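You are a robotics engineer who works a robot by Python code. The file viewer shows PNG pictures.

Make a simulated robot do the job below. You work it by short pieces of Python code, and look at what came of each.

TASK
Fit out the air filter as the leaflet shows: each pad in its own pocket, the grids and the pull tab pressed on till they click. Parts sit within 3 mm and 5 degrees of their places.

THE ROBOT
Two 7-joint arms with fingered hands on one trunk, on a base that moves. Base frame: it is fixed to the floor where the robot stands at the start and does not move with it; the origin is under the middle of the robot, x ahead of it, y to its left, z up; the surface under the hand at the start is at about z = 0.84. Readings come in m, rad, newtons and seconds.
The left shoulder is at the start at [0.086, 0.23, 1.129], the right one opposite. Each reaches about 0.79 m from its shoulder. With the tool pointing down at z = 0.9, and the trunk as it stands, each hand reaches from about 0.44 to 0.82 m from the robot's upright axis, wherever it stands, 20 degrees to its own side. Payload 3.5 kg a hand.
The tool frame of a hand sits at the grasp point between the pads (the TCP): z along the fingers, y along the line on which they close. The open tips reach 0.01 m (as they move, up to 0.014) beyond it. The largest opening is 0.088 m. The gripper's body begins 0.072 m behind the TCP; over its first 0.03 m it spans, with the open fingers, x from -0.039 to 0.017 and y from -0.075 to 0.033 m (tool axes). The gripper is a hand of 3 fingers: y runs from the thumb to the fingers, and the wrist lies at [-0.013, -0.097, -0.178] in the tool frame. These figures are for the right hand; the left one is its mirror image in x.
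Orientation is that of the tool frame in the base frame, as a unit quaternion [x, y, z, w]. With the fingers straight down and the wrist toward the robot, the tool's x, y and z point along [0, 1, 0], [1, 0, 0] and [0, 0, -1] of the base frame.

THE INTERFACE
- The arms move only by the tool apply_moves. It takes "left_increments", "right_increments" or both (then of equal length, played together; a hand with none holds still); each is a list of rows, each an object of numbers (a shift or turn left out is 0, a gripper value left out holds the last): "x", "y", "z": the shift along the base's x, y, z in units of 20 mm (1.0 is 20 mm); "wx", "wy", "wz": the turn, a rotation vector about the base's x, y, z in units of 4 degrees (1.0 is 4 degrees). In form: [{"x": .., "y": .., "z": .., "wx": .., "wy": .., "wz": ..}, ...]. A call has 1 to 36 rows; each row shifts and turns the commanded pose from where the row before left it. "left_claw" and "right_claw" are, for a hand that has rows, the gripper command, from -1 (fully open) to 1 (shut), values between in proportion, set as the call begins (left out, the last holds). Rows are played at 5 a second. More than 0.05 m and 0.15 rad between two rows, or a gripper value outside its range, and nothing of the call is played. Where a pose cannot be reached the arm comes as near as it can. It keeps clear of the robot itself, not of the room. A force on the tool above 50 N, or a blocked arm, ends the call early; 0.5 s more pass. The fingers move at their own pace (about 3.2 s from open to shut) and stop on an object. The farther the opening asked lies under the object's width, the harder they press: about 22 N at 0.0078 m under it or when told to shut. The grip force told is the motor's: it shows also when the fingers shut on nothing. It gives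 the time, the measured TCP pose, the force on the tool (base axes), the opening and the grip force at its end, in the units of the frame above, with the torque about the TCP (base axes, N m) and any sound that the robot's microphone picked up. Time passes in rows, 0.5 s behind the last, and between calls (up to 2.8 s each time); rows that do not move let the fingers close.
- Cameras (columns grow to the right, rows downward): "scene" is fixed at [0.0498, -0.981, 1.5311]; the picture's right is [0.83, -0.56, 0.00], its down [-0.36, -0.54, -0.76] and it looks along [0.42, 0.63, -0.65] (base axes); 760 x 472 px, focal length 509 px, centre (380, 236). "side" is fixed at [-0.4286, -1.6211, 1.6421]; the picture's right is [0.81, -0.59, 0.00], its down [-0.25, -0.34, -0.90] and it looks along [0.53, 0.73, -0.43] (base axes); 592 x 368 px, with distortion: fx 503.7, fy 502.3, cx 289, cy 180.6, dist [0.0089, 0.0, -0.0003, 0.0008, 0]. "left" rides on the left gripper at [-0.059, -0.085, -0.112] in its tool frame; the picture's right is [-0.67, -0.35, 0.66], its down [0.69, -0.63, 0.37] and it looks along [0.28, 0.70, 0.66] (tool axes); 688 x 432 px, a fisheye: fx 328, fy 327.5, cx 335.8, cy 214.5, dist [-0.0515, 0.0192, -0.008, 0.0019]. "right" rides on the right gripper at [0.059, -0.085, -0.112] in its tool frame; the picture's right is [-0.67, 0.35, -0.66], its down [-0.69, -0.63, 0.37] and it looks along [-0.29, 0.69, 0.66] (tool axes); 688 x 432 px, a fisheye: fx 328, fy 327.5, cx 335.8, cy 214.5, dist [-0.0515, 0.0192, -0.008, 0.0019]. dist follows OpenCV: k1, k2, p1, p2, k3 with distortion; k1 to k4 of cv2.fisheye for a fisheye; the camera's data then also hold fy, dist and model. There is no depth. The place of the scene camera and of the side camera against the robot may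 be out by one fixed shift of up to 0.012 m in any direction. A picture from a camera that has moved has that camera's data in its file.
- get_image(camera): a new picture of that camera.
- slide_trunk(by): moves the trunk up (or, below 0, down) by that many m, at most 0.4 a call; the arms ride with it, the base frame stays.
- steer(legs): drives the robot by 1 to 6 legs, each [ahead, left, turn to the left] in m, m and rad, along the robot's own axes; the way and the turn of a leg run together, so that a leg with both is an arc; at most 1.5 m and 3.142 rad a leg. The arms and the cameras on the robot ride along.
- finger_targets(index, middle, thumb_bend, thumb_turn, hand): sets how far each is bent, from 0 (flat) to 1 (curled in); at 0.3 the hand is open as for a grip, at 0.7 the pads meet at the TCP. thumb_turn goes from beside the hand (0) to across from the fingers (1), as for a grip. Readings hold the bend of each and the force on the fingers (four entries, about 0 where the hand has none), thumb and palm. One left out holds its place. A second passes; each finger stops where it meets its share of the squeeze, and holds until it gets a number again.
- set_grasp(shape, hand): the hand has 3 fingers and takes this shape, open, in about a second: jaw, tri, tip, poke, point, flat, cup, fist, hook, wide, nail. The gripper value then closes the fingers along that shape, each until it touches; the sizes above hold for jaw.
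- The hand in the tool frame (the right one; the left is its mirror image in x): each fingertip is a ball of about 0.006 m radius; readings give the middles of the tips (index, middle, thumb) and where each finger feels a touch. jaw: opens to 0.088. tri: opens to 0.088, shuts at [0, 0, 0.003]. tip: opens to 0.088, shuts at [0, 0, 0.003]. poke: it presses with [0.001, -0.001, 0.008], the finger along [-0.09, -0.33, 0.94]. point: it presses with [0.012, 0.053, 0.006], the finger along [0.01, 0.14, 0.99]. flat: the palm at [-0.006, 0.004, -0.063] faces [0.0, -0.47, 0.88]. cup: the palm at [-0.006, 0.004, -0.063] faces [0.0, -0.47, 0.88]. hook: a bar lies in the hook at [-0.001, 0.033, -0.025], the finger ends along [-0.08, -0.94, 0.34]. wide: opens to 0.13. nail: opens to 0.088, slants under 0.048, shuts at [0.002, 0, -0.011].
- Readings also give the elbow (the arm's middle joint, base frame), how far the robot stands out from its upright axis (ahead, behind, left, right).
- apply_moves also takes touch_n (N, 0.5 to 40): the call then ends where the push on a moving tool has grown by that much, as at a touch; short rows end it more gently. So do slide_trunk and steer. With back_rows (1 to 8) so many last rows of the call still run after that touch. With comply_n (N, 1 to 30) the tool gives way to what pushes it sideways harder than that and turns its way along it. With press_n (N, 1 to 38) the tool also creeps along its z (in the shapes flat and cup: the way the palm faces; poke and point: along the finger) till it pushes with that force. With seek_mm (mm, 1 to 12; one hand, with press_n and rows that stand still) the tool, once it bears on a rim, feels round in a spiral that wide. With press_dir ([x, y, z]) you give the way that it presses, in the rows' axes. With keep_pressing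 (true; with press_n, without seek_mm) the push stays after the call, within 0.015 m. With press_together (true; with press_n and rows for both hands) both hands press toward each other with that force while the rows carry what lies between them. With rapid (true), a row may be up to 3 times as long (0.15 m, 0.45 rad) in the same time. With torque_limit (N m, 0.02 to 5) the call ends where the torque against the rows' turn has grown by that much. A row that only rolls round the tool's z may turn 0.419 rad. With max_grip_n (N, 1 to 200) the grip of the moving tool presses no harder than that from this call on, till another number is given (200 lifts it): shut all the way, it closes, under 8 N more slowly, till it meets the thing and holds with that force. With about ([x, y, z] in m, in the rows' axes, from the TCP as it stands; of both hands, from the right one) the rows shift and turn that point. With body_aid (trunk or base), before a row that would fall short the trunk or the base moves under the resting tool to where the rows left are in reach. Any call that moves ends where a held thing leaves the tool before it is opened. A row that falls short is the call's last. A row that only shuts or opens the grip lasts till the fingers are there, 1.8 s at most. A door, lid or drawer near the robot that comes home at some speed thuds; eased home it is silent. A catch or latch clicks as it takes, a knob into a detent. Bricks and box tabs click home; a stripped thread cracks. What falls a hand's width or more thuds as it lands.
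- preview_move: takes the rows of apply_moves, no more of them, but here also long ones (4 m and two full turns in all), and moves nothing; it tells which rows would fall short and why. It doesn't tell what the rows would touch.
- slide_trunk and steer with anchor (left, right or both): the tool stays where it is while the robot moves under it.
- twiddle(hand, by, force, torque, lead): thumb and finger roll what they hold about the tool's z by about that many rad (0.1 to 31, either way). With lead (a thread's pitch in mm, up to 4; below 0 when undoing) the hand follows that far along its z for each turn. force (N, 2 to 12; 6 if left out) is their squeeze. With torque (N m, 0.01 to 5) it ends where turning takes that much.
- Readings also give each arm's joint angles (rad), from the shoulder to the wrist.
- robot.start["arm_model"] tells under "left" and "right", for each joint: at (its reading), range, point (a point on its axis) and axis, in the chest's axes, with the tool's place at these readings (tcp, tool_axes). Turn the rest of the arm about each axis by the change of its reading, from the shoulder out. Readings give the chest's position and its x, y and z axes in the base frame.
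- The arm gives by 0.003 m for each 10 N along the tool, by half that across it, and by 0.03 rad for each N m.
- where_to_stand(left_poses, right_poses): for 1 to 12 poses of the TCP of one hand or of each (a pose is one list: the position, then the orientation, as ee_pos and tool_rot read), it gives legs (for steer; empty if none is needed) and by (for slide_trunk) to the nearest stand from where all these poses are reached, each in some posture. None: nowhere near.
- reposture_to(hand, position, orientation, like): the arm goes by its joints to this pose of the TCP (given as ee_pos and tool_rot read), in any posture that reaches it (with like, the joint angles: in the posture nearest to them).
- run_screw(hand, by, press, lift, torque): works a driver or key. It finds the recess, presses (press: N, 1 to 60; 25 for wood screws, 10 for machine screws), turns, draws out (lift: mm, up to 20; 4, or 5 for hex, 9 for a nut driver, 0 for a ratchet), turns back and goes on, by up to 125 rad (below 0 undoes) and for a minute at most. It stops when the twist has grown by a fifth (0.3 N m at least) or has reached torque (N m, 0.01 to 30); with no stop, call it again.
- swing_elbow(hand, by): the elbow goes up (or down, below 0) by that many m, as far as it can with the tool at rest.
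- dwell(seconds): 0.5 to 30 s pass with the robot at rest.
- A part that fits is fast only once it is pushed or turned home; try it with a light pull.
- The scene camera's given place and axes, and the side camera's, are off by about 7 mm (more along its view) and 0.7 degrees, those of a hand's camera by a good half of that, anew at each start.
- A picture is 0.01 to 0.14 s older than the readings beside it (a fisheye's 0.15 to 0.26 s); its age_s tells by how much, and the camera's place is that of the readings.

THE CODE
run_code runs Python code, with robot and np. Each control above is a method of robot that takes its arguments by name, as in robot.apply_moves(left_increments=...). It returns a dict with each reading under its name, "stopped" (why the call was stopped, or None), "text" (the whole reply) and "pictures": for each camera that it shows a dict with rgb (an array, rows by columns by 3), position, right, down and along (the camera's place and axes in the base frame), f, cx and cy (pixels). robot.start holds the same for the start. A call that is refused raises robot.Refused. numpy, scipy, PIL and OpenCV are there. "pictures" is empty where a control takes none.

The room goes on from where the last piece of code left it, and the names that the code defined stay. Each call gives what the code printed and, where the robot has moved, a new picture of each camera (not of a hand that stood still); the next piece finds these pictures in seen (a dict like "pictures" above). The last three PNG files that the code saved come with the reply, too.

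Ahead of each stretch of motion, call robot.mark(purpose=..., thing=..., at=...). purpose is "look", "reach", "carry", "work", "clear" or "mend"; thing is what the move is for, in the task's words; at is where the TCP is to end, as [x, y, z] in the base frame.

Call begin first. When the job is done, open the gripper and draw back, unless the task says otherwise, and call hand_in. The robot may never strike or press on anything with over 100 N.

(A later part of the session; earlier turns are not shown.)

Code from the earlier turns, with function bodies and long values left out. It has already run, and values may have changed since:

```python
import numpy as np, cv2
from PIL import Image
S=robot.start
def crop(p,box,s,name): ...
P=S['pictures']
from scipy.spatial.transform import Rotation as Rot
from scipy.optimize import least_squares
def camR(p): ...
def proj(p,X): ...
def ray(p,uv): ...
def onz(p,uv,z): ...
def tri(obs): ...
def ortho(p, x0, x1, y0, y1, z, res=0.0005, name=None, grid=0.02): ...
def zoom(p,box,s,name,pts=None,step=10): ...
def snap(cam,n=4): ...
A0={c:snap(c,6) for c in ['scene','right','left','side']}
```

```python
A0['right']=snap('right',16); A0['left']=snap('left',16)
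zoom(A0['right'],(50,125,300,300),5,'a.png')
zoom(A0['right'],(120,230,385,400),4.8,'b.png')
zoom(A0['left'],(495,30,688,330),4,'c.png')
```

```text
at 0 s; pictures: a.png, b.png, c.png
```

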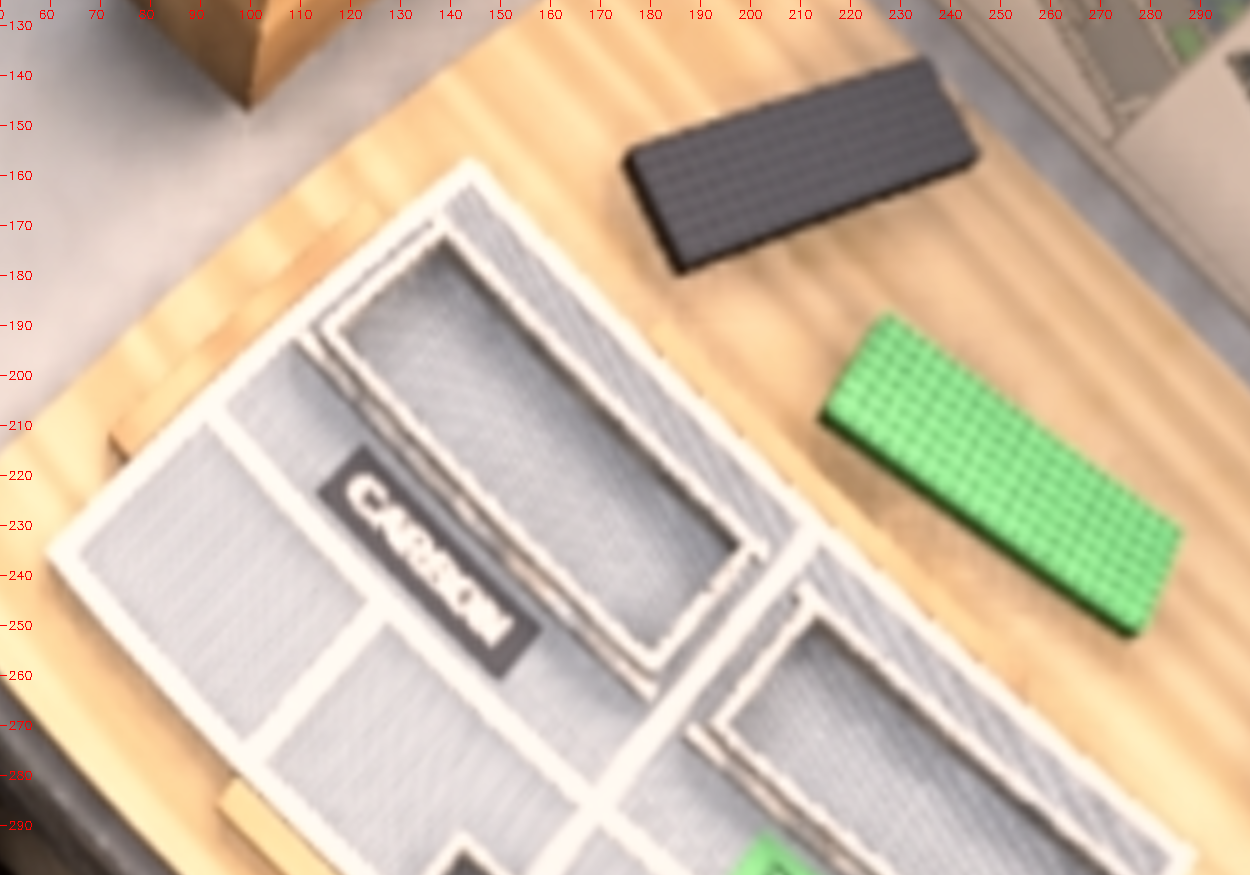

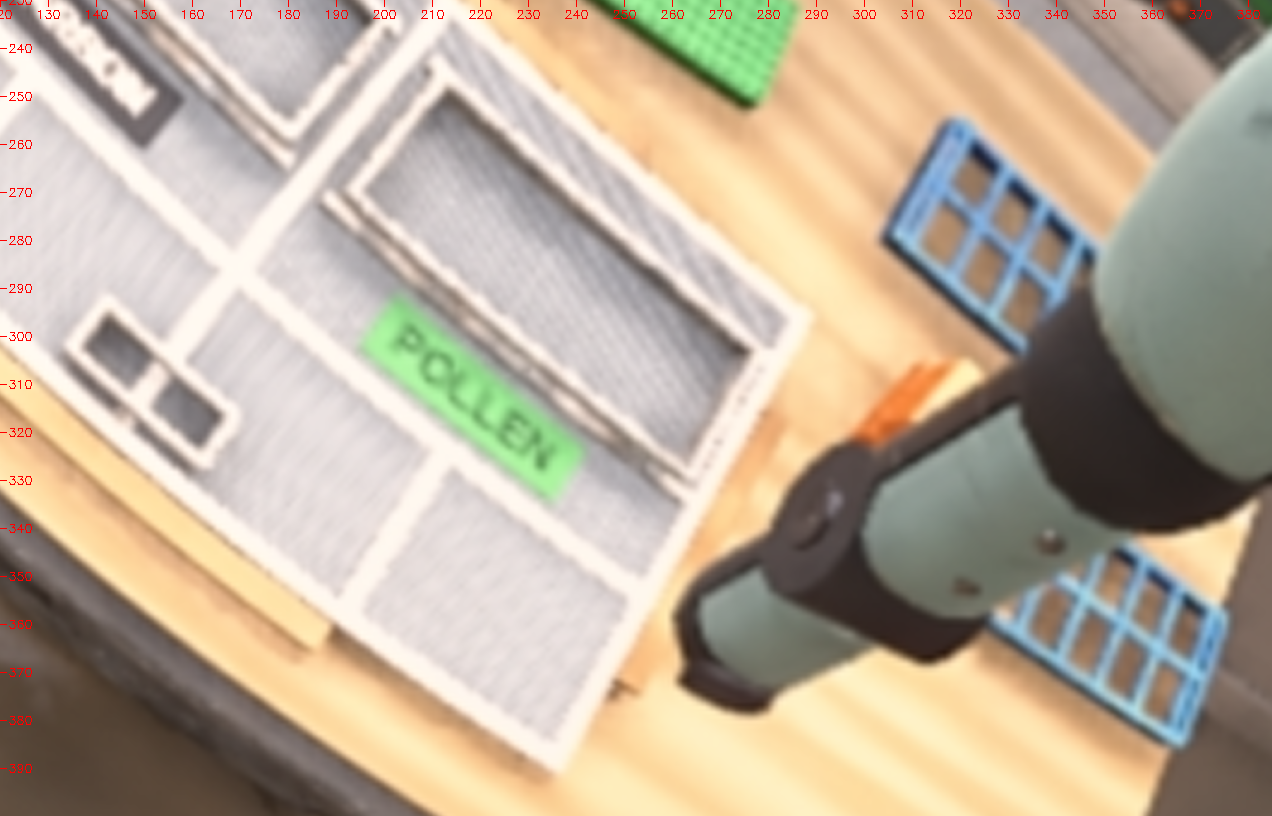

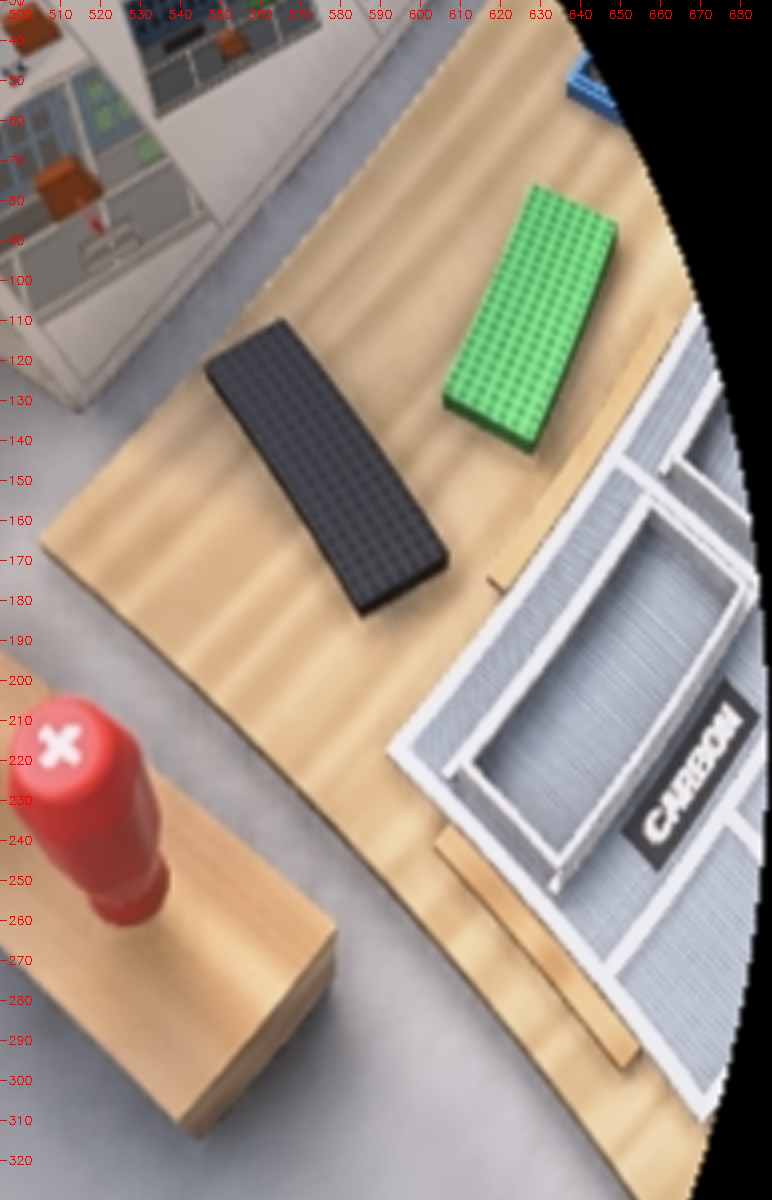

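```python
obs0={
'F1':dict(scene=(351.2,230.5),right=(143.8,156.3),left=(591.8,217.0)),
'F2':dict(scene=(275.6,263.2),right=(59.4,235.4),left=(671,310.5)),
'F3':dict(scene=(358.3,374),right=(236,391)),
'F4':dict(scene=(443.3,326),right=(289,295.3)),
'L1':dict(scene=(325.3,258.3),right=(122.4,213.8),left=(650.5,237.5)),
'L2':dict(scene=(316.5,262),right=(113.3,223.5),left=(659.2,247.5)),
'L3':dict(scene=(334.8,283.6),right=(150,261),left=(684.5,209)),
'L4':dict(scene=(343.8,279.4),right=(158.4,250.7),left=(676.3,199.5)),
'P1':dict(scene=(343,237),right=(138.8,172.3),left=(613.2,220.8)),
'P2':dict(scene=(325,244.6),right=(117.3,191.2),left=(634.5,243.5)),
'P3':dict(scene=(356.5,280.6),right=(180,255.5),left=(680,177)),
'P4':dict(scene=(375.8,271.6),right=(198.2,234),left=(657.7,157.2)),
'G1':dict(scene=(412.5,251.3),right=(227,187),left=(606,128.5)),
'G2':dict(scene=(397.5,262.3),right=(214.6,206),left=(628.5,140)),
'G3':dict(scene=(443.8,294.3),right=(277.5,249.5),left=(649.3,86.5)),
'G4':dict(scene=(458.6,283.4),right=(286.7,231.5),left=(628.5,75.8)),
'Q1':dict(scene=(384.3,280.8),right=(213.4,248.3)),
'Q2':dict(scene=(365,290.2),right=(195.2,269.6)),
'Q3':dict(scene=(404.3,335),right=(263,326.8)),
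'Q4':dict(scene=(425,323.4),right=(277,302.8)),
'S1':dict(scene=(319.2,296.5),right=(142.4,295)),
'S2':dict(scene=(313.3,299.3),right=(137,301.5)),
'S3':dict(scene=(324.4,314.2),right=(161.7,323.5)),
'S4':dict(scene=(330.2,311),right=(166.6,316.6)),
}
def corr(p,d):
    # d: 3 shift in camera axes, 3 rotvec in camera axes
    q=dict(p); R=camR(p)
    q['position']=np.array(p['position'])+R.T@d[:3]
    R2=(R.T@Rot.from_rotvec(d[3:6]).as_matrix()).T
    q['right'],q['down'],q['along']=R2
    return q
names=list(obs0); cams=['scene','right','left']
X0=np.array([tri([(A0[c],uv) for c,uv in obs0[n].items()])[0] for n in names])
sig={'scene':[.007]*3+[.008]*3,'right':[.0025]*3+[.0045]*3,'left':[.0025]*3+[.0045]*3}
def res(v):
    C={c:corr(A0[c],v[6*i:6*i+6]) for i,c in enumerate(cams)}; X=v[18:].reshape(-1,3); r=[]
    for n,x in zip(names,X):
        for c,uv in obs0[n].items(): r+=list((proj(C[c],x)-uv)/0.4)
    for i,c in enumerate(cams): r+=list(v[6*i:6*i+6]/sig[c])
    for g in ['F','L','PQ','G','S']:
        z=np.array([x[2] for n,x in zip(names,X) if n[0] in g]); r+=list((z-z.mean())/0.0003)
    return np.array(r)
o=least_squares(res,np.r_[np.zeros(18),X0.ravel()],x_scale=0.001)
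np.set_printoptions(precision=4,suppress=True,linewidth=150)
print(o.cost,o.x[:18].reshape(3,6))
for n,x,x0 in zip(names,o.x[18:].reshape(-1,3),X0): print(n,x,x0)
D={c:o.x[6*i:6*i+6] for i,c in enumerate(cams)}
C0={c:corr(A0[c],D[c]) for c in cams}
```

```text
34.67252193018422 [[-0.0041 -0.0033  0.004  -0.0017  0.0021 -0.0034]
 [ 0.0027  0.0013 -0.0042 -0.0043 -0.0009 -0.0009]
 [ 0.0012  0.0002  0.0049 -0.0052 -0.0062  0.002 ]]
F1 [ 0.455  -0.266   0.8505] [ 0.4531 -0.2692  0.8555]
F2 [ 0.2829 -0.2668  0.8504] [ 0.2823 -0.2697  0.8543]
F3 [ 0.2825 -0.5697  0.8503] [ 0.2864 -0.5686  0.8417]
F4 [ 0.4547 -0.5689  0.8503] [ 0.4606 -0.5678  0.842 ]
L1 [ 0.3704 -0.308   0.8491] [ 0.369  -0.3107  0.8535]
L2 [ 0.3513 -0.3081  0.8491] [ 0.3501 -0.3107  0.8535]
L3 [ 0.3515 -0.3778  0.849 ] [ 0.3506 -0.3799  0.8523]
L4 [ 0.3704 -0.378   0.8491] [ 0.3691 -0.3802  0.8533]
P1 [ 0.4261 -0.2821  0.8596] [ 0.4248 -0.2851  0.863 ]
P2 [ 0.3832 -0.2821  0.8596] [ 0.3822 -0.2851  0.8632]
P3 [ 0.3828 -0.4037  0.8598] [ 0.3814 -0.4057  0.8643]
P4 [ 0.426  -0.4036  0.8597] [ 0.4246 -0.4057  0.8634]
G1 [ 0.5216 -0.3895  0.8531] [ 0.5198 -0.3921  0.8566]
G2 [ 0.4808 -0.3966  0.853 ] [ 0.4791 -0.3993  0.8559]
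G3 [ 0.5011 -0.5133  0.8531] [ 0.4992 -0.5154  0.8564]
G4 [ 0.541  -0.5087  0.8532] [ 0.539  -0.5107  0.8568]
Q1 [ 0.4254 -0.4327  0.8598] [ 0.4298 -0.4305  0.8545]
Q2 [ 0.3832 -0.4315  0.8597] [ 0.388  -0.429   0.8523]
Q3 [ 0.3825 -0.5538  0.8597] [ 0.3874 -0.5526  0.852 ]
Q4 [ 0.4265 -0.5537  0.8598] [ 0.4315 -0.5525  0.8529]
S1 [ 0.3081 -0.3977  0.8568] [ 0.3116 -0.3953  0.8512]
S2 [ 0.2966 -0.3974  0.8568] [ 0.3    -0.3948  0.8504]
S3 [ 0.2962 -0.438   0.8567] [ 0.3    -0.4357  0.8491]
S4 [ 0.3078 -0.4379  0.8568] [ 0.3115 -0.4356  0.85  ]
at 0 s; pictures: none, as the robot has not moved
```

```python
def Rdown(h):
    # fingers down, tool y has heading h (deg)
    return Rot.from_euler('z',h,degrees=True)*Rot.from_matrix(np.array([[0,1,0],[1,0,0],[0,0,-1.]]).T)
def rows_from(p0,R0,poses):
    rows=[]
    for p,R in poses:
        d=(np.array(p)-p0)/0.02; w=np.degrees((R*R0.inv()).as_rotvec())/4
        rows.append(dict(x=float(d[0]),y=float(d[1]),z=float(d[2]),wx=float(w[0]),wy=float(w[1]),wz=float(w[2])))
        p0=np.array(p); R0=R
    return rows
p0=np.array(S['right_ee_pos']); R0=Rot.from_quat(S['right_tool_rot'])
seq=[((0.548,-0.335,0.92),71.4),((0.548,-0.335,0.86),71.4),((0.548,-0.335,0.91),71.4),((0.405,-0.343,0.90),0),((0.405,-0.343,0.872),0),
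((0.511,-0.452,0.9),9.5),((0.511,-0.452,0.86),9.5),((0.405,-0.493,0.872),0),
((0.528,-0.645,0.91),0),((0.528,-0.645,0.86),0),((0.405,-0.343,0.872),0),((0.435,-0.71,0.91),0),((0.435,-0.71,0.86),0),((0.405,-0.493,0.872),0),
((0.45,-0.612,0.92),75),((0.45,-0.612,0.87),75),((0.302,-0.418,0.91),0),((0.302,-0.418,0.872),0)]
r=robot.preview_move(right_increments=rows_from(p0,R0,[(p,Rdown(h)) for p,h in seq])); print(r['text'])
print(robot.where_to_stand(right_poses=[list(seq[i][0])+list(Rdown(seq[i][1]).as_quat()) for i in (1,4,6,7,9,12,15,17)])['text'])
ortho(C0['scene'],0.38,0.58,-0.80,-0.56,0.853,0.0002,'a.png',0.02)
a=ortho(C0['right'],0.47,0.63,-0.39,-0.28,0.853,0.00025,None,0.02)
b=ortho(C0['left'],0.47,0.63,-0.39,-0.28,0.853,0.00025,None,0.02)
c=ortho(C0['scene'],0.47,0.63,-0.39,-0.28,0.853,0.00025,None,0.02)
Image.fromarray(np.hstack([a,b,c])).save('b.png')
zoom(A0['side'],(215,175,385,270),7,'c.png')
```

```text
right hand would fall short: row 12 (row 12: joint 5 at its end (1 is at the shoulder); short by 0.029 m and 0.0 rad; another posture of the arm reaches the last pose; with body_aid the robot looks for a place from which the rows are in reach)
right fingertips at the last pose, as now bent (base frame): [[0.35, -0.412, 0.872], [0.351, -0.426, 0.872], [0.251, -0.417, 0.873]]
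legs: [[0.0, -0.225, 0.0]]
by: 0.1
at 0 s; pictures: scene, side, a.png, b.png, c.png
```

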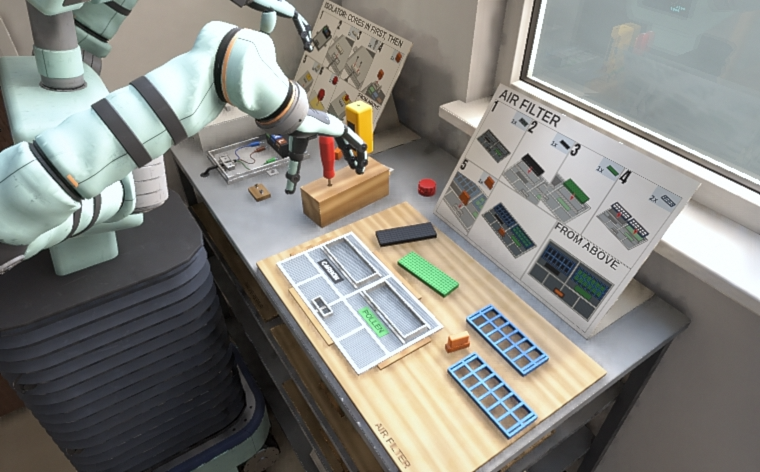

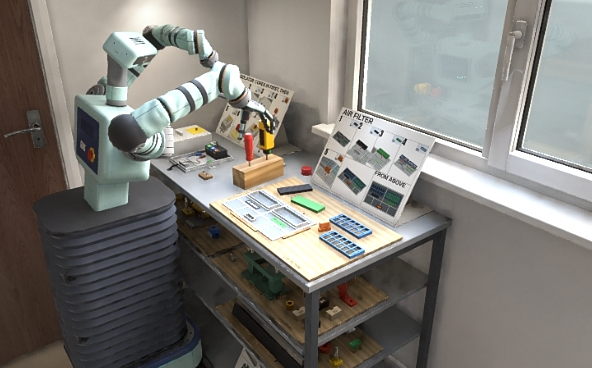

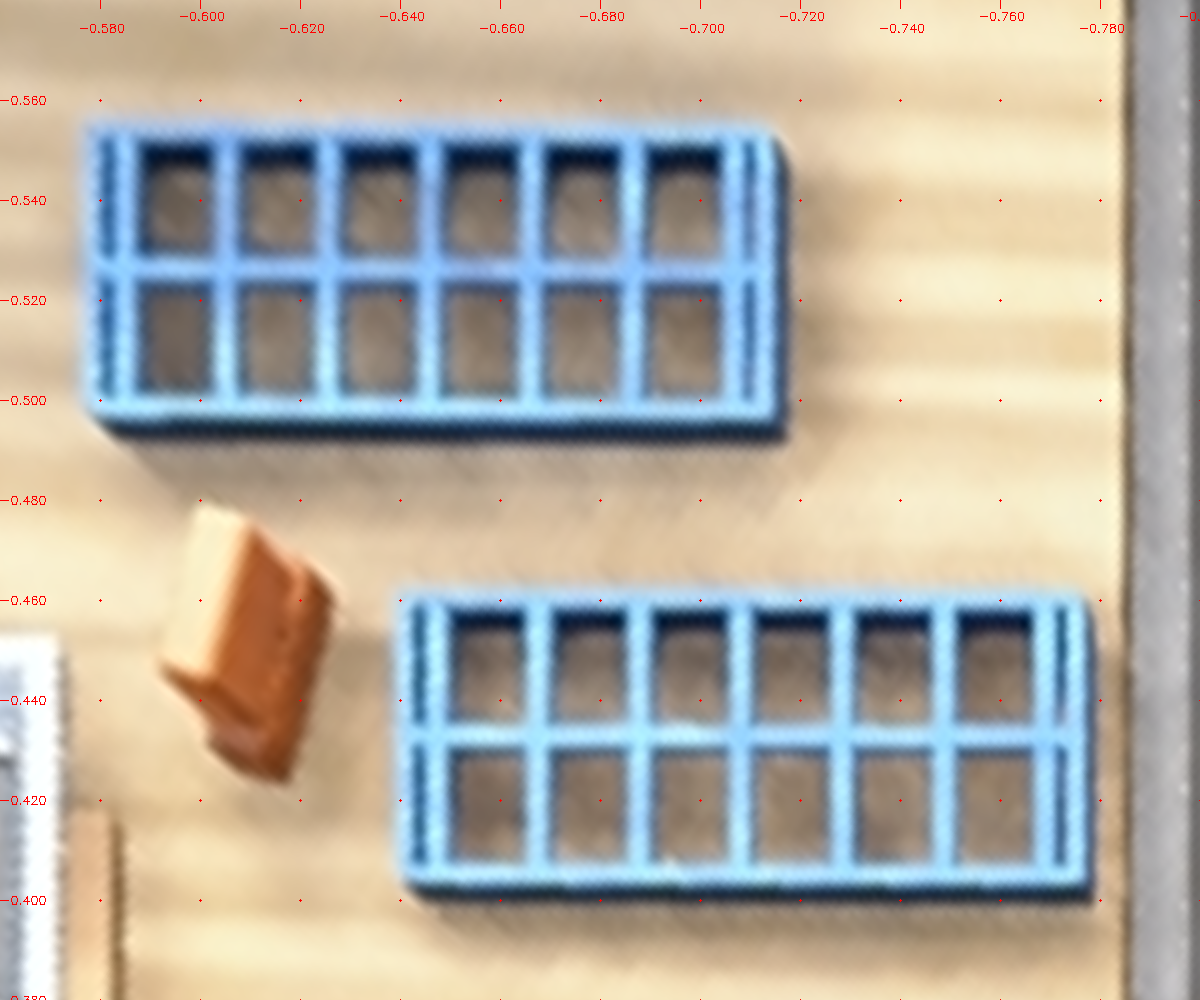

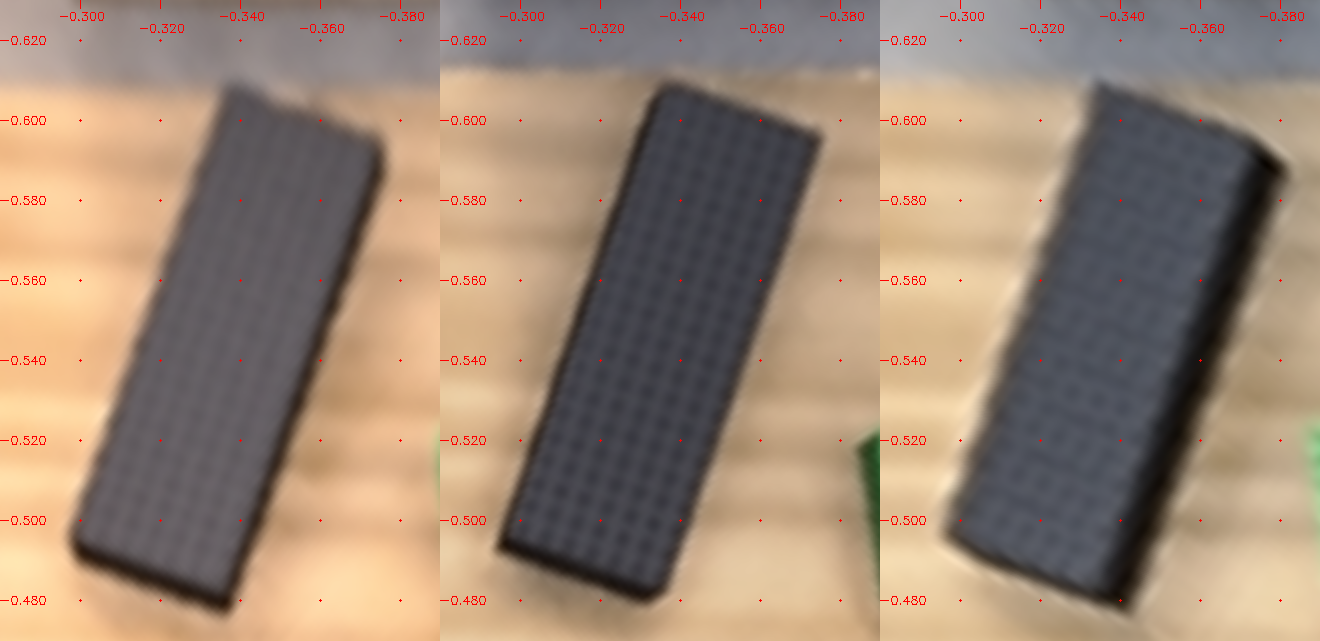

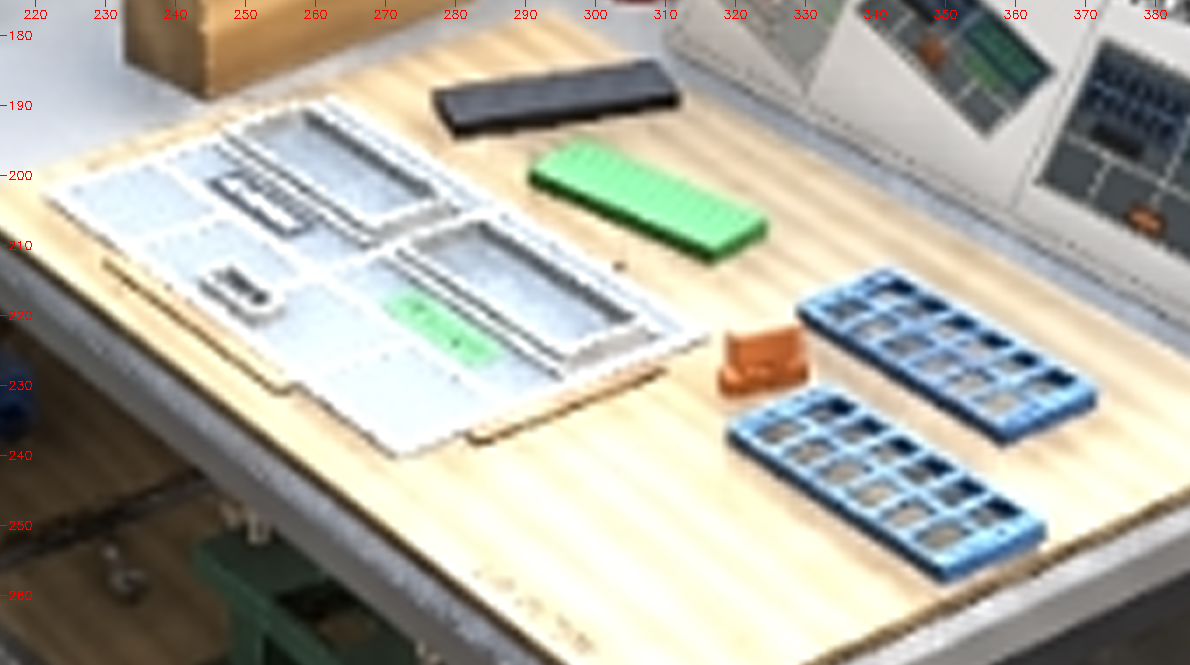

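```python
AM=S['arm_model']['right']
at=np.array(AM['at']); rng=np.array(AM['range']); pt=np.array(AM['point']); ax=np.array(AM['axis']); ax/=np.linalg.norm(ax,axis=1)[:,None]
def fk(q,cp=None,cA=None):
    cp=np.array(S['chest position']) if cp is None else cp
    cA=np.array(S['chest axes']).T if cA is None else cA
    R=np.eye(3); t=np.zeros(3); pts=[]
    for i in range(7):
        pts.append(cp+cA@(R@pt[i]+t))
        Ri=Rot.from_rotvec(ax[i]*(q[i]-at[i])).as_matrix(); ti=pt[i]-Ri@pt[i]
        t=R@ti+t; R=R@Ri
    return cp+cA@(R@np.array(AM['tcp'])+t), cA@R@np.array(AM['tool_axes']).T, np.array(pts)
print(fk(at)[:2])
def ik(p,R,q0,cp=None,w=0.02):
    mid=rng.mean(1); half=(rng[:,1]-rng[:,0])/2
    def f(q):
        pp,RR,_=fk(q,cp)
        return np.r_[(pp-p)*10,(Rot.from_matrix(RR)*R.inv()).as_rotvec()*2,w*((q-mid)/half)**3]
    o=least_squares(f,np.clip(q0,rng[:,0]+1e-3,rng[:,1]-1e-3),bounds=(rng[:,0],rng[:,1]))
    return o.x,np.linalg.norm(o.fun[:3])/10
for off in [(0,0,0),(0,-0.15,0.0),(0,-0.225,0.1)]:
    q=at.copy(); cp=np.array(S['chest position'])+off; print(off)
    for p,h in seq:
        q,e=ik(np.array(p),Rdown(h),q,cp); print(p,h,np.round(q,2),round(e,4),np.round(fk(q,cp)[2][3],2))
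```

```text
(array([ 0.3076, -0.4497,  1.1503]), array([[-0.0009,  0.9999,  0.0009],
       [ 1.    ,  0.0009, -0.0001],
       [-0.0001,  0.0009, -0.9999]]))
(0, 0, 0)
(0.548, -0.335, 0.92) 71.4 [ 0.88  1.09 -0.27  1.41  2.28 -1.84 -0.34] 0.0 [ 0.26 -0.47  1.02]
(0.548, -0.335, 0.86) 71.4 [ 0.78  0.99 -0.23  1.38  2.15 -1.79 -0.45] 0.0 [ 0.25 -0.46  0.98]
(0.548, -0.335, 0.91) 71.4 [ 0.86  1.07 -0.27  1.41  2.26 -1.83 -0.36] 0.0 [ 0.26 -0.47  1.01]
(0.405, -0.343, 0.9) 0 [-0.21  1.77  0.22  2.39  1.28 -1.07  1.37] 0.0 [ 0.1  -0.54  1.15]
(0.405, -0.343, 0.872) 0 [-0.44  2.02  0.23  2.36  0.98 -0.79  1.61] 0.0 [ 0.13 -0.51  1.21]
(0.511, -0.452, 0.9) 9.5 [-0.76  2.18  0.46  1.68  2.17 -0.4   0.07] 0.0 [ 0.17 -0.49  1.22]
(0.511, -0.452, 0.86) 9.5 [-0.95  2.24  0.53  1.64  2.21 -0.25 -0.04] 0.0 [ 0.19 -0.49  1.21]
(0.405, -0.493, 0.872) 0 [-0.2   1.13  0.53  2.01  1.56 -1.41  0.55] 0.0 [ 0.03 -0.52  0.99]
(0.528, -0.645, 0.91) 0 [ 0.64  1.15  0.32  0.97  1.59 -1.61 -0.02] 0.0 [ 0.2  -0.5   1.01]
(0.528, -0.645, 0.86) 0 [ 0.61  1.05  0.38  0.94  1.48 -1.54 -0.12] 0.0 [ 0.2  -0.49  0.98]
(0.405, -0.343, 0.872) 0 [-0.03  1.6   0.01  2.38  1.21 -1.17  1.35] 0.0 [ 0.1  -0.54  1.1 ]
(0.435, -0.71, 0.91) 0 [ 0.4   1.2   0.61  0.94  1.71 -1.71 -0.18] 0.0 [ 0.15 -0.52  1.01]
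(0.435, -0.71, 0.86) 0 [ 0.4   1.1   0.65  0.91  1.6  -1.64 -0.28] 0.0 [ 0.15 -0.51  0.98]
(0.405, -0.493, 0.872) 0 [-0.2   1.13  0.53  2.01  1.56 -1.41  0.55] 0.0 [ 0.03 -0.52  0.99]
(0.45, -0.612, 0.92) 75 [ 1.03  1.26 -0.04  0.39  2.5  -2.62 -0.85] 0.0 [ 0.25 -0.49  1.08]
(0.45, -0.612, 0.87) 75 [ 1.04  1.14  0.36  0.26  1.97 -2.55 -1.05] 0.0001 [ 0.26 -0.48  1.07]
(0.302, -0.418, 0.91) 0 [-0.5   0.96  0.84  2.5   1.66 -1.61  0.81] 0.0 [-0.06 -0.49  0.98]
(0.302, -0.418, 0.872) 0 [-0.49  0.87  0.71  2.48  1.51 -1.54  0.72] 0.0 [-0.06 -0.48  0.96]
(0, -0.15, 0.0)
(0.548, -0.335, 0.92) 71.4 [ 1.05  0.97 -0.55  1.63  2.06 -1.59 -0.07] 0.0 [ 0.3  -0.58  1.02]
(0.548, -0.335, 0.86) 71.4 [ 0.94  0.89 -0.53  1.6   1.94 -1.53 -0.17] 0.0 [ 0.29 -0.58  0.98]
(0.548, -0.335, 0.91) 71.4 [ 1.03  0.96 -0.54  1.63  2.04 -1.58 -0.09] 0.0 [ 0.3  -0.58  1.01]
(0.405, -0.343, 0.9) 0 [ 0.57  0.58 -0.24  2.51  1.74 -2.86  2.07] 0.0028 [ 0.22 -0.53  0.87]
(0.405, -0.343, 0.872) 0 [ 0.57  0.83 -0.42  2.51  1.38 -2.33  1.87] 0.0002 [ 0.21 -0.59  0.91]
(0.511, -0.452, 0.9) 9.5 [ 0.81  1.44 -0.61  2.08  1.42 -1.26  1.1 ] 0.0 [ 0.2  -0.67  1.08]
(0.511, -0.452, 0.86) 9.5 [ 0.71  1.37 -0.61  2.05  1.3  -1.22  1.09] 0.0 [ 0.2  -0.66  1.05]
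(0.405, -0.493, 0.872) 0 [-0.03  1.6   0.01  2.38  1.21 -1.17  1.35] 0.0 [ 0.1  -0.69  1.1 ]
(0.528, -0.645, 0.91) 0 [ 0.39  1.39 -0.03  1.63  1.64 -1.29  0.56] 0.0 [ 0.15 -0.68  1.05]
(0.528, -0.645, 0.86) 0 [ 0.35  1.31 -0.08  1.61  1.53 -1.19  0.51] 0.0 [ 0.14 -0.68  1.02]
(0.405, -0.343, 0.872) 0 [ 0.57  0.83 -0.42  2.51  1.38 -2.33  1.87] 0.0002 [ 0.21 -0.59  0.91]
(0.435, -0.71, 0.91) 0 [-0.06  1.23  0.54  1.71  1.73 -1.46  0.37] 0.0 [ 0.07 -0.68  1.01]
(0.435, -0.71, 0.86) 0 [-0.04  1.13  0.47  1.69  1.62 -1.39  0.29] 0.0 [ 0.06 -0.67  0.98]
(0.405, -0.493, 0.872) 0 [-0.03  1.6   0.01  2.38  1.21 -1.17  1.35] 0.0 [ 0.1  -0.69  1.1 ]
(0.45, -0.612, 0.92) 75 [ 0.44  1.33  0.05  1.43  2.58 -1.98 -0.58] 0.0 [ 0.16 -0.68  1.04]
(0.45, -0.612, 0.87) 75 [ 0.4   1.24  0.05  1.41  2.46 -1.94 -0.67] 0.0 [ 0.16 -0.67  1.01]
(0.302, -0.418, 0.91) 0 [-1.15  1.92  1.18  2.51  1.47 -1.1   1.51] 0.0406 [ 0.11 -0.67  1.2 ]
(0.302, -0.418, 0.872) 0 [-1.15  2.01  0.96  2.51  1.12 -0.97  1.68] 0.0392 [ 0.14 -0.67  1.2 ]
(0, -0.225, 0.1)
(0.548, -0.335, 0.92) 71.4 [ 0.98  0.74 -0.67  1.57  1.74 -1.4  -0.11] 0.0 [ 0.31 -0.61  1.06]
(0.548, -0.335, 0.86) 71.4 [ 0.88  0.64 -0.63  1.47  1.64 -1.35 -0.25] 0.0 [ 0.29 -0.59  1.02]
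(0.548, -0.335, 0.91) 71.4 [ 0.96  0.72 -0.66  1.55  1.73 -1.39 -0.13] 0.0 [ 0.31 -0.61  1.05]
(0.405, -0.343, 0.9) 0 [ 0.32  0.22 -0.47  2.33  0.69 -2.25  1.38] 0.0 [ 0.14 -0.51  0.91]
(0.405, -0.343, 0.872) 0 [ 0.29  0.28 -0.52  2.28  0.6  -2.09  1.35] 0.0 [ 0.13 -0.53  0.91]
(0.511, -0.452, 0.9) 9.5 [ 0.74  1.09 -0.74  2.04  1.05 -1.37  1.28] 0.0 [ 0.23 -0.7   1.08]
(0.511, -0.452, 0.86) 9.5 [ 0.65  0.99 -0.7   1.97  0.94 -1.32  1.2 ] 0.0 [ 0.22 -0.69  1.05]
(0.405, -0.493, 0.872) 0 [ 0.14  0.89 -0.28  2.34  0.87 -1.62  1.27] 0.0 [ 0.1  -0.69  1.  ]
(0.528, -0.645, 0.91) 0 [ 0.56  1.44 -0.6   1.77  1.27 -0.91  0.87] 0.0 [ 0.17 -0.75  1.16]
(0.528, -0.645, 0.86) 0 [ 0.53  1.34 -0.64  1.69  1.15 -0.84  0.86] 0.0 [ 0.17 -0.74  1.13]
(0.405, -0.343, 0.872) 0 [ 0.29  0.28 -0.52  2.28  0.6  -2.09  1.35] 0.0 [ 0.13 -0.53  0.91]
(0.435, -0.71, 0.91) 0 [-0.11  1.16  0.24  1.89  1.38 -1.16  0.52] 0.0 [ 0.05 -0.75  1.08]
(0.435, -0.71, 0.86) 0 [ 0.17  1.67 -0.6   1.83  1.06 -0.42  0.87] 0.0 [ 0.11 -0.77  1.21]
(0.405, -0.493, 0.872) 0 [ 0.14  0.89 -0.28  2.34  0.87 -1.62  1.27] 0.0 [ 0.1  -0.69  1.  ]
(0.45, -0.612, 0.92) 75 [ 0.36  1.12 -0.04  1.62  2.24 -1.72 -0.62] 0.0 [ 0.15 -0.73  1.07]
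(0.45, -0.612, 0.87) 75 [ 0.34  1.02 -0.05  1.54  2.14 -1.7  -0.72] 0.0 [ 0.15 -0.71  1.04]
(0.302, -0.418, 0.91) 0 [-0.12 -0.4  -0.17  2.51  0.24 -2.01  0.4 ] 0.0441 [ 0.01 -0.34  0.93]
(0.302, -0.418, 0.872) 0 [-0.33 -0.4  -0.15  2.51  0.25 -1.67  0.19] 0.0247 [-0.04 -0.34  0.94]
at 0 s; pictures: none, as the robot has not moved
```

```python
from scipy.interpolate import CubicSpline
ST=dict(S); CMD=[np.array(S['right_ee_pos']),Rot.from_quat(S['right_tool_rot'])]
LOG=[]
def cur(): return np.array(ST['right_ee_pos']),Rot.from_quat(ST['right_tool_rot'])
def head(R):
    y=R.as_matrix()[:,1]; return np.degrees(np.arctan2(y[1],y[0]))
def show(r):
    p,R=cur()
    print('t',r.get('time'),'stopped',r['stopped'],'pos',p,'head %.2f'%head(R),'zax',R.as_matrix()[:,2],'F',r['right_ft_force'],'T',r['right_wrist_torque'],'w',r['right_grip_width'],'gf',r['right_finger_force'])
    print('  tips',r['right_fingertips'],'ff',r['right_finger forces'],'q',r['right_joint angles'])
    ex={k:v for k,v in r.items() if k not in S and k!='pictures'}
    if ex: print('  extra',ex)
def claw(w): return float(np.clip(1-w/0.044,-1,1))
def path(p0,R0,p1,R1,via=None,step=0.028,astep=5.5,n=None,turn=(0,1)):
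    # smooth Bezier path with eased speed
    ctrl=np.array([p0]+(list(via) if via else [])+[p1],float)
    from math import comb
    u=np.linspace(0,1,400); m=len(ctrl)-1
    B=sum(comb(m,i)*((u**i*(1-u)**(m-i))[:,None])*ctrl[i] for i in range(m+1))
    s=np.r_[0,np.cumsum(np.linalg.norm(np.diff(B,axis=0),axis=1))]+u*1e-9
    rv=(R1*R0.inv()).as_rotvec()
    if n is None: n=int(max(2,np.ceil(1.3*s[-1]/step),np.ceil(1.3*np.degrees(np.linalg.norm(rv))/astep/(turn[1]-turn[0]))))
    t=np.arange(1,n+1)/n; e=0.4*t+0.6*(3*t**2-2*t**3)
    out=[]
    for x in e:
        p=np.array([np.interp(x*s[-1],s,B[:,k]) for k in range(3)])
        a=np.clip((x-turn[0])/(turn[1]-turn[0]),0,1)
        out.append((p,Rot.from_rotvec(rv*a)*R0))
    return out
def play(poses,w=None,still=0,**kw):
    global ST
    rows=rows_from(CMD[0],CMD[1],poses)+[dict(x=0.0)]*still
    if w is not None: kw['right_claw']=claw(w)
    r=robot.apply_moves(right_increments=rows,**kw); ST=r; LOG.append({k:v for k,v in r.items() if k!='pictures'})
    if poses: CMD[0],CMD[1]=np.array(poses[-1][0]),poses[-1][1]
    if r['stopped'] or 'press_n' in kw or 'comply_n' in kw: CMD[0],CMD[1]=cur()
    show(r); return r
def prev(poses): print(robot.preview_move(right_increments=rows_from(CMD[0],CMD[1],poses))['text'])
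ps=path(CMD[0],CMD[1],(0.5458,-0.336,0.905),Rdown(71.5),via=[(0.5,-0.358,1.0)])
print(len(ps)); prev(ps)
robot.mark(purpose='reach',thing='carbon pad',at=[0.546,-0.336,0.86])
r=play(ps,w=0.058)
print(r['text'])
V1=snap('right',12)
zoom(V1,(0,0,688,432),2,'a.png',step=50)
```

```text
17
every row is in reach
right fingertips at the last pose, as now bent (base frame): [[0.555, -0.286, 0.906], [0.569, -0.29, 0.905], [0.528, -0.382, 0.906]]
t 4.6 stopped None pos [ 0.5451 -0.3359  0.9087] head 71.47 zax [ 0.0023  0.0017 -1.    ] F [0.3, -0.1, 0.3] T [0.0, 0.0, -0.01] w 0.0597 gf 0.1
  tips [[0.0041, 0.0345, 0.0037], [-0.0094, 0.0343, 0.0028], [0.0001, -0.0361, 0.0029]] ff [0.0, 0.1, 0.0, 0.0, 0.0, 0.0] q [1.421, 1.454, -1.361, 1.473, 2.651, -1.194, -0.827]
  extra {"right joints allow a turn about the tool's z of": [3.142, -0.873]}
time: 4.6
left_ee_pos: [0.4302, -0.0853, 1.1759]
left_tool_rot: [0.707, 0.707, 0.0, -0.001]
left_ft_force: [0.4, 0.1, -0.3]
left_wrist_torque: [-0.03, 0.02, 0.02]
left_grip_width: 0.0875
left_finger_force: 0.1
left_shape: jaw
left_bend: [0.3, 0.3, 0.3, 0.97]
left_finger forces: [0.0, 0.0, 0.1, 0.0, 0.0, 0.0]
left_fingertips: [[-0.0055, 0.0487, 0.002], [0.0093, 0.0499, 0.003], [-0.0003, -0.0498, 0.0009]]
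left_joint angles: [2.487, 0.59, -1.396, 1.616, 2.288, -1.902, 2.178]
left_elbow: [0.3088, 0.2135, 1.3382]
right_ee_pos: [0.5451, -0.3359, 0.9087]
right_tool_rot: [0.161, 0.987, 0.001, 0.001]
right_ft_force: [0.3, -0.1, 0.3]
right_wrist_torque: [0.0, 0.0, -0.01]
right_grip_width: 0.0597
right_finger_force: 0.1
right_shape: jaw
right_bend: [0.44, 0.43, 0.43, 0.99]
right_finger forces: [0.0, 0.1, 0.0, 0.0, 0.0, 0.0]
right_fingertips: [[0.0041, 0.0345, 0.0037], [-0.0094, 0.0343, 0.0028], [0.0001, -0.0361, 0.0029]]
right_joint angles: [1.421, 1.454, -1.361, 1.473, 2.651, -1.194, -0.827]
right_elbow: [0.2456, -0.4934, 1.1449]
right joints allow a turn about the tool's z of: [3.142, -0.873]
trunk travel left (down, up): [-0.184, 0.271]
robot x, y, heading: [0.0019, -0.0032, -0.003]
stands out: [0.579, 0.23, 0.295, 0.562]
chest position: [0.0316, -0.0015, 1.1055]
chest axes: [[0.9809, 0.0004, -0.1947], [0.0, 1.0, 0.0017], [0.1947, -0.0017, 0.9809]]
at 5 s; pictures: scene, right, side, a.png
```

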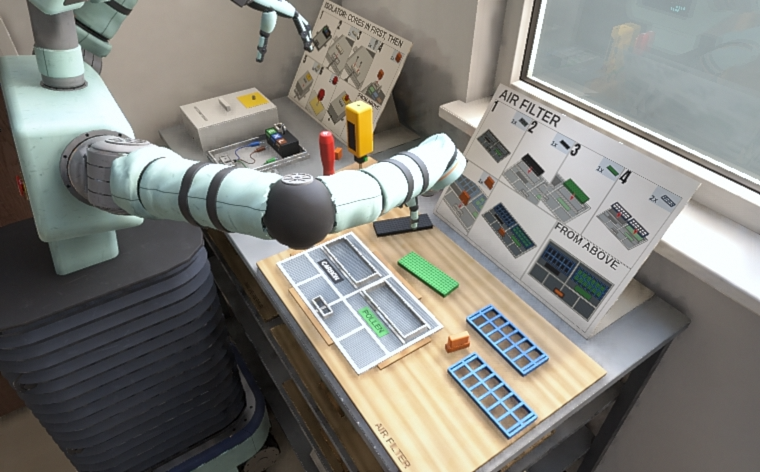

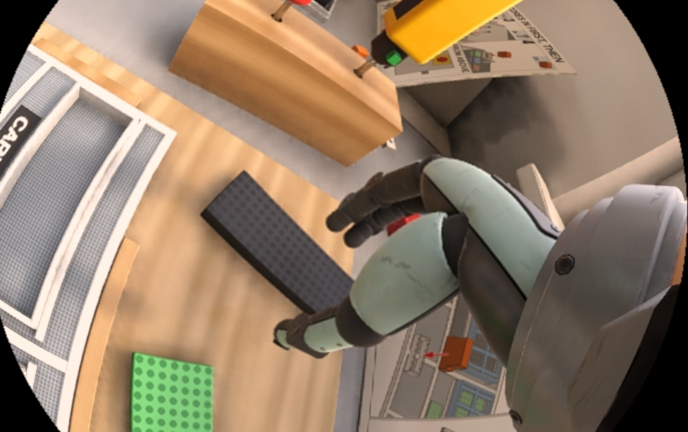

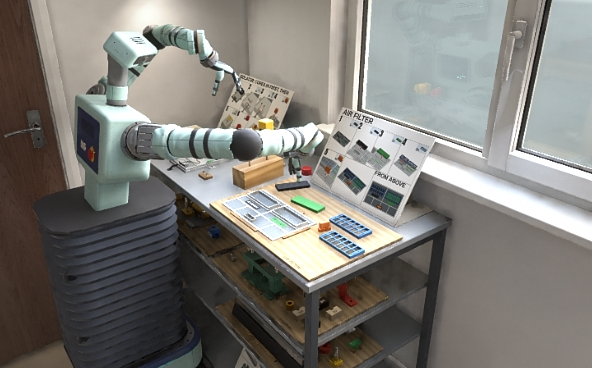

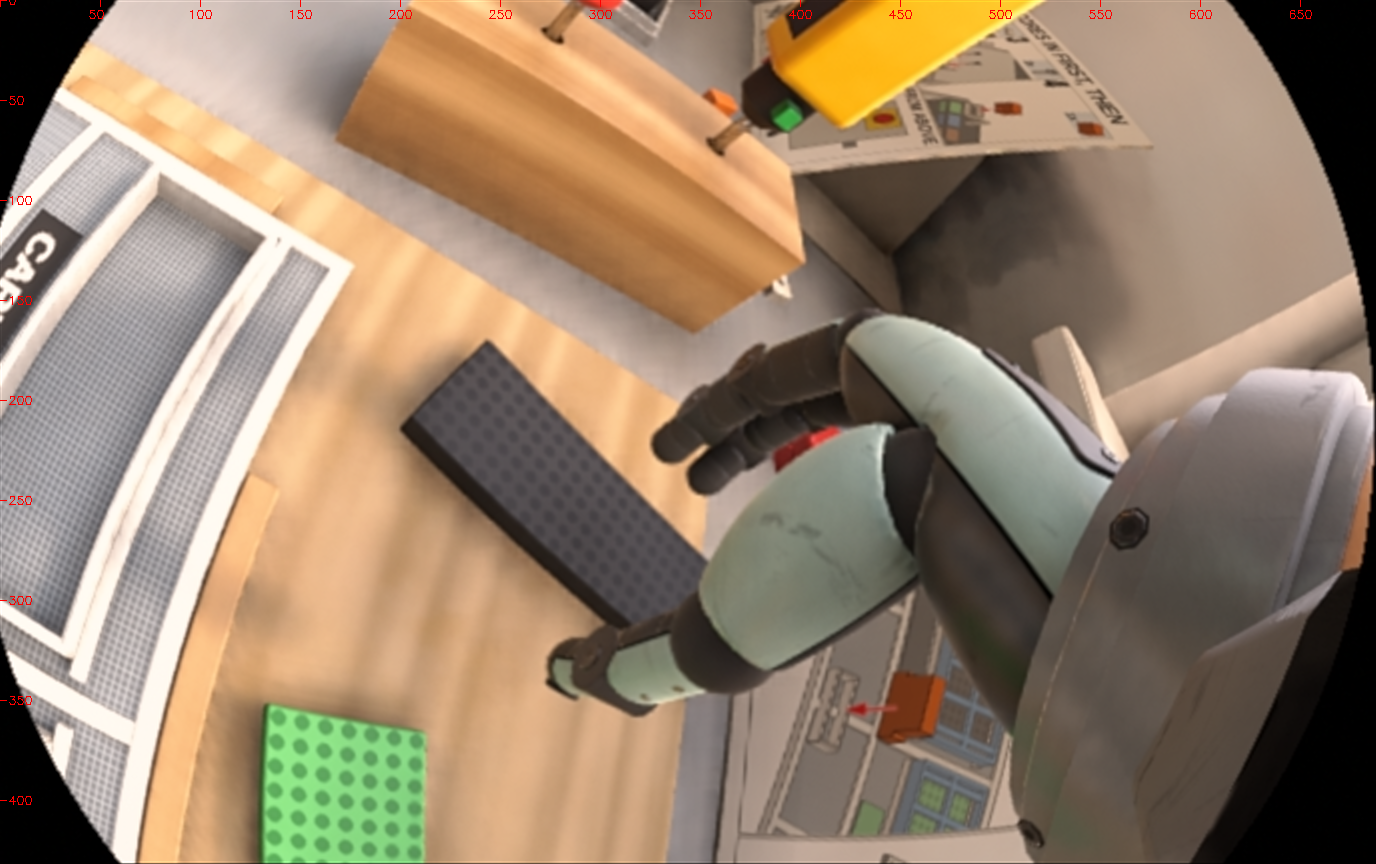

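```python
Xs=dict(zip(names,o.x[18:].reshape(-1,3)))
c1=corr(V1,D['right'])
pp=proj(c1,np.array(list(Xs.values())))
zoom(V1,(0,30,260,230),5,'a.png',pts=pp)
zoom(V1,(0,225,260,432),5,'b.png',pts=pp)
p,R=cur(); tp=p+R.apply(np.array(ST['right_fingertips']))
zoom(V1,(255,190,480,400),5,'c.png',pts=np.r_[proj(c1,tp)])
print(proj(c1,tp),proj(V1,tp))
print(R.inv().apply(V1['position']-p), R.inv().apply(camR(V1)))
```

```text
[[334.0015 219.8773]
 [351.3407 236.0878]
 [282.4655 333.3207]] [[338.7944 223.966 ]
 [356.4349 240.458 ]
 [287.3709 341.4608]]
[ 0.0582 -0.0831 -0.1119] [[-0.6705  0.3485 -0.655 ]
 [-0.6845 -0.6311  0.365 ]
 [-0.2862  0.6931  0.6616]]
at 5 s; pictures: a.png, b.png, c.png
```

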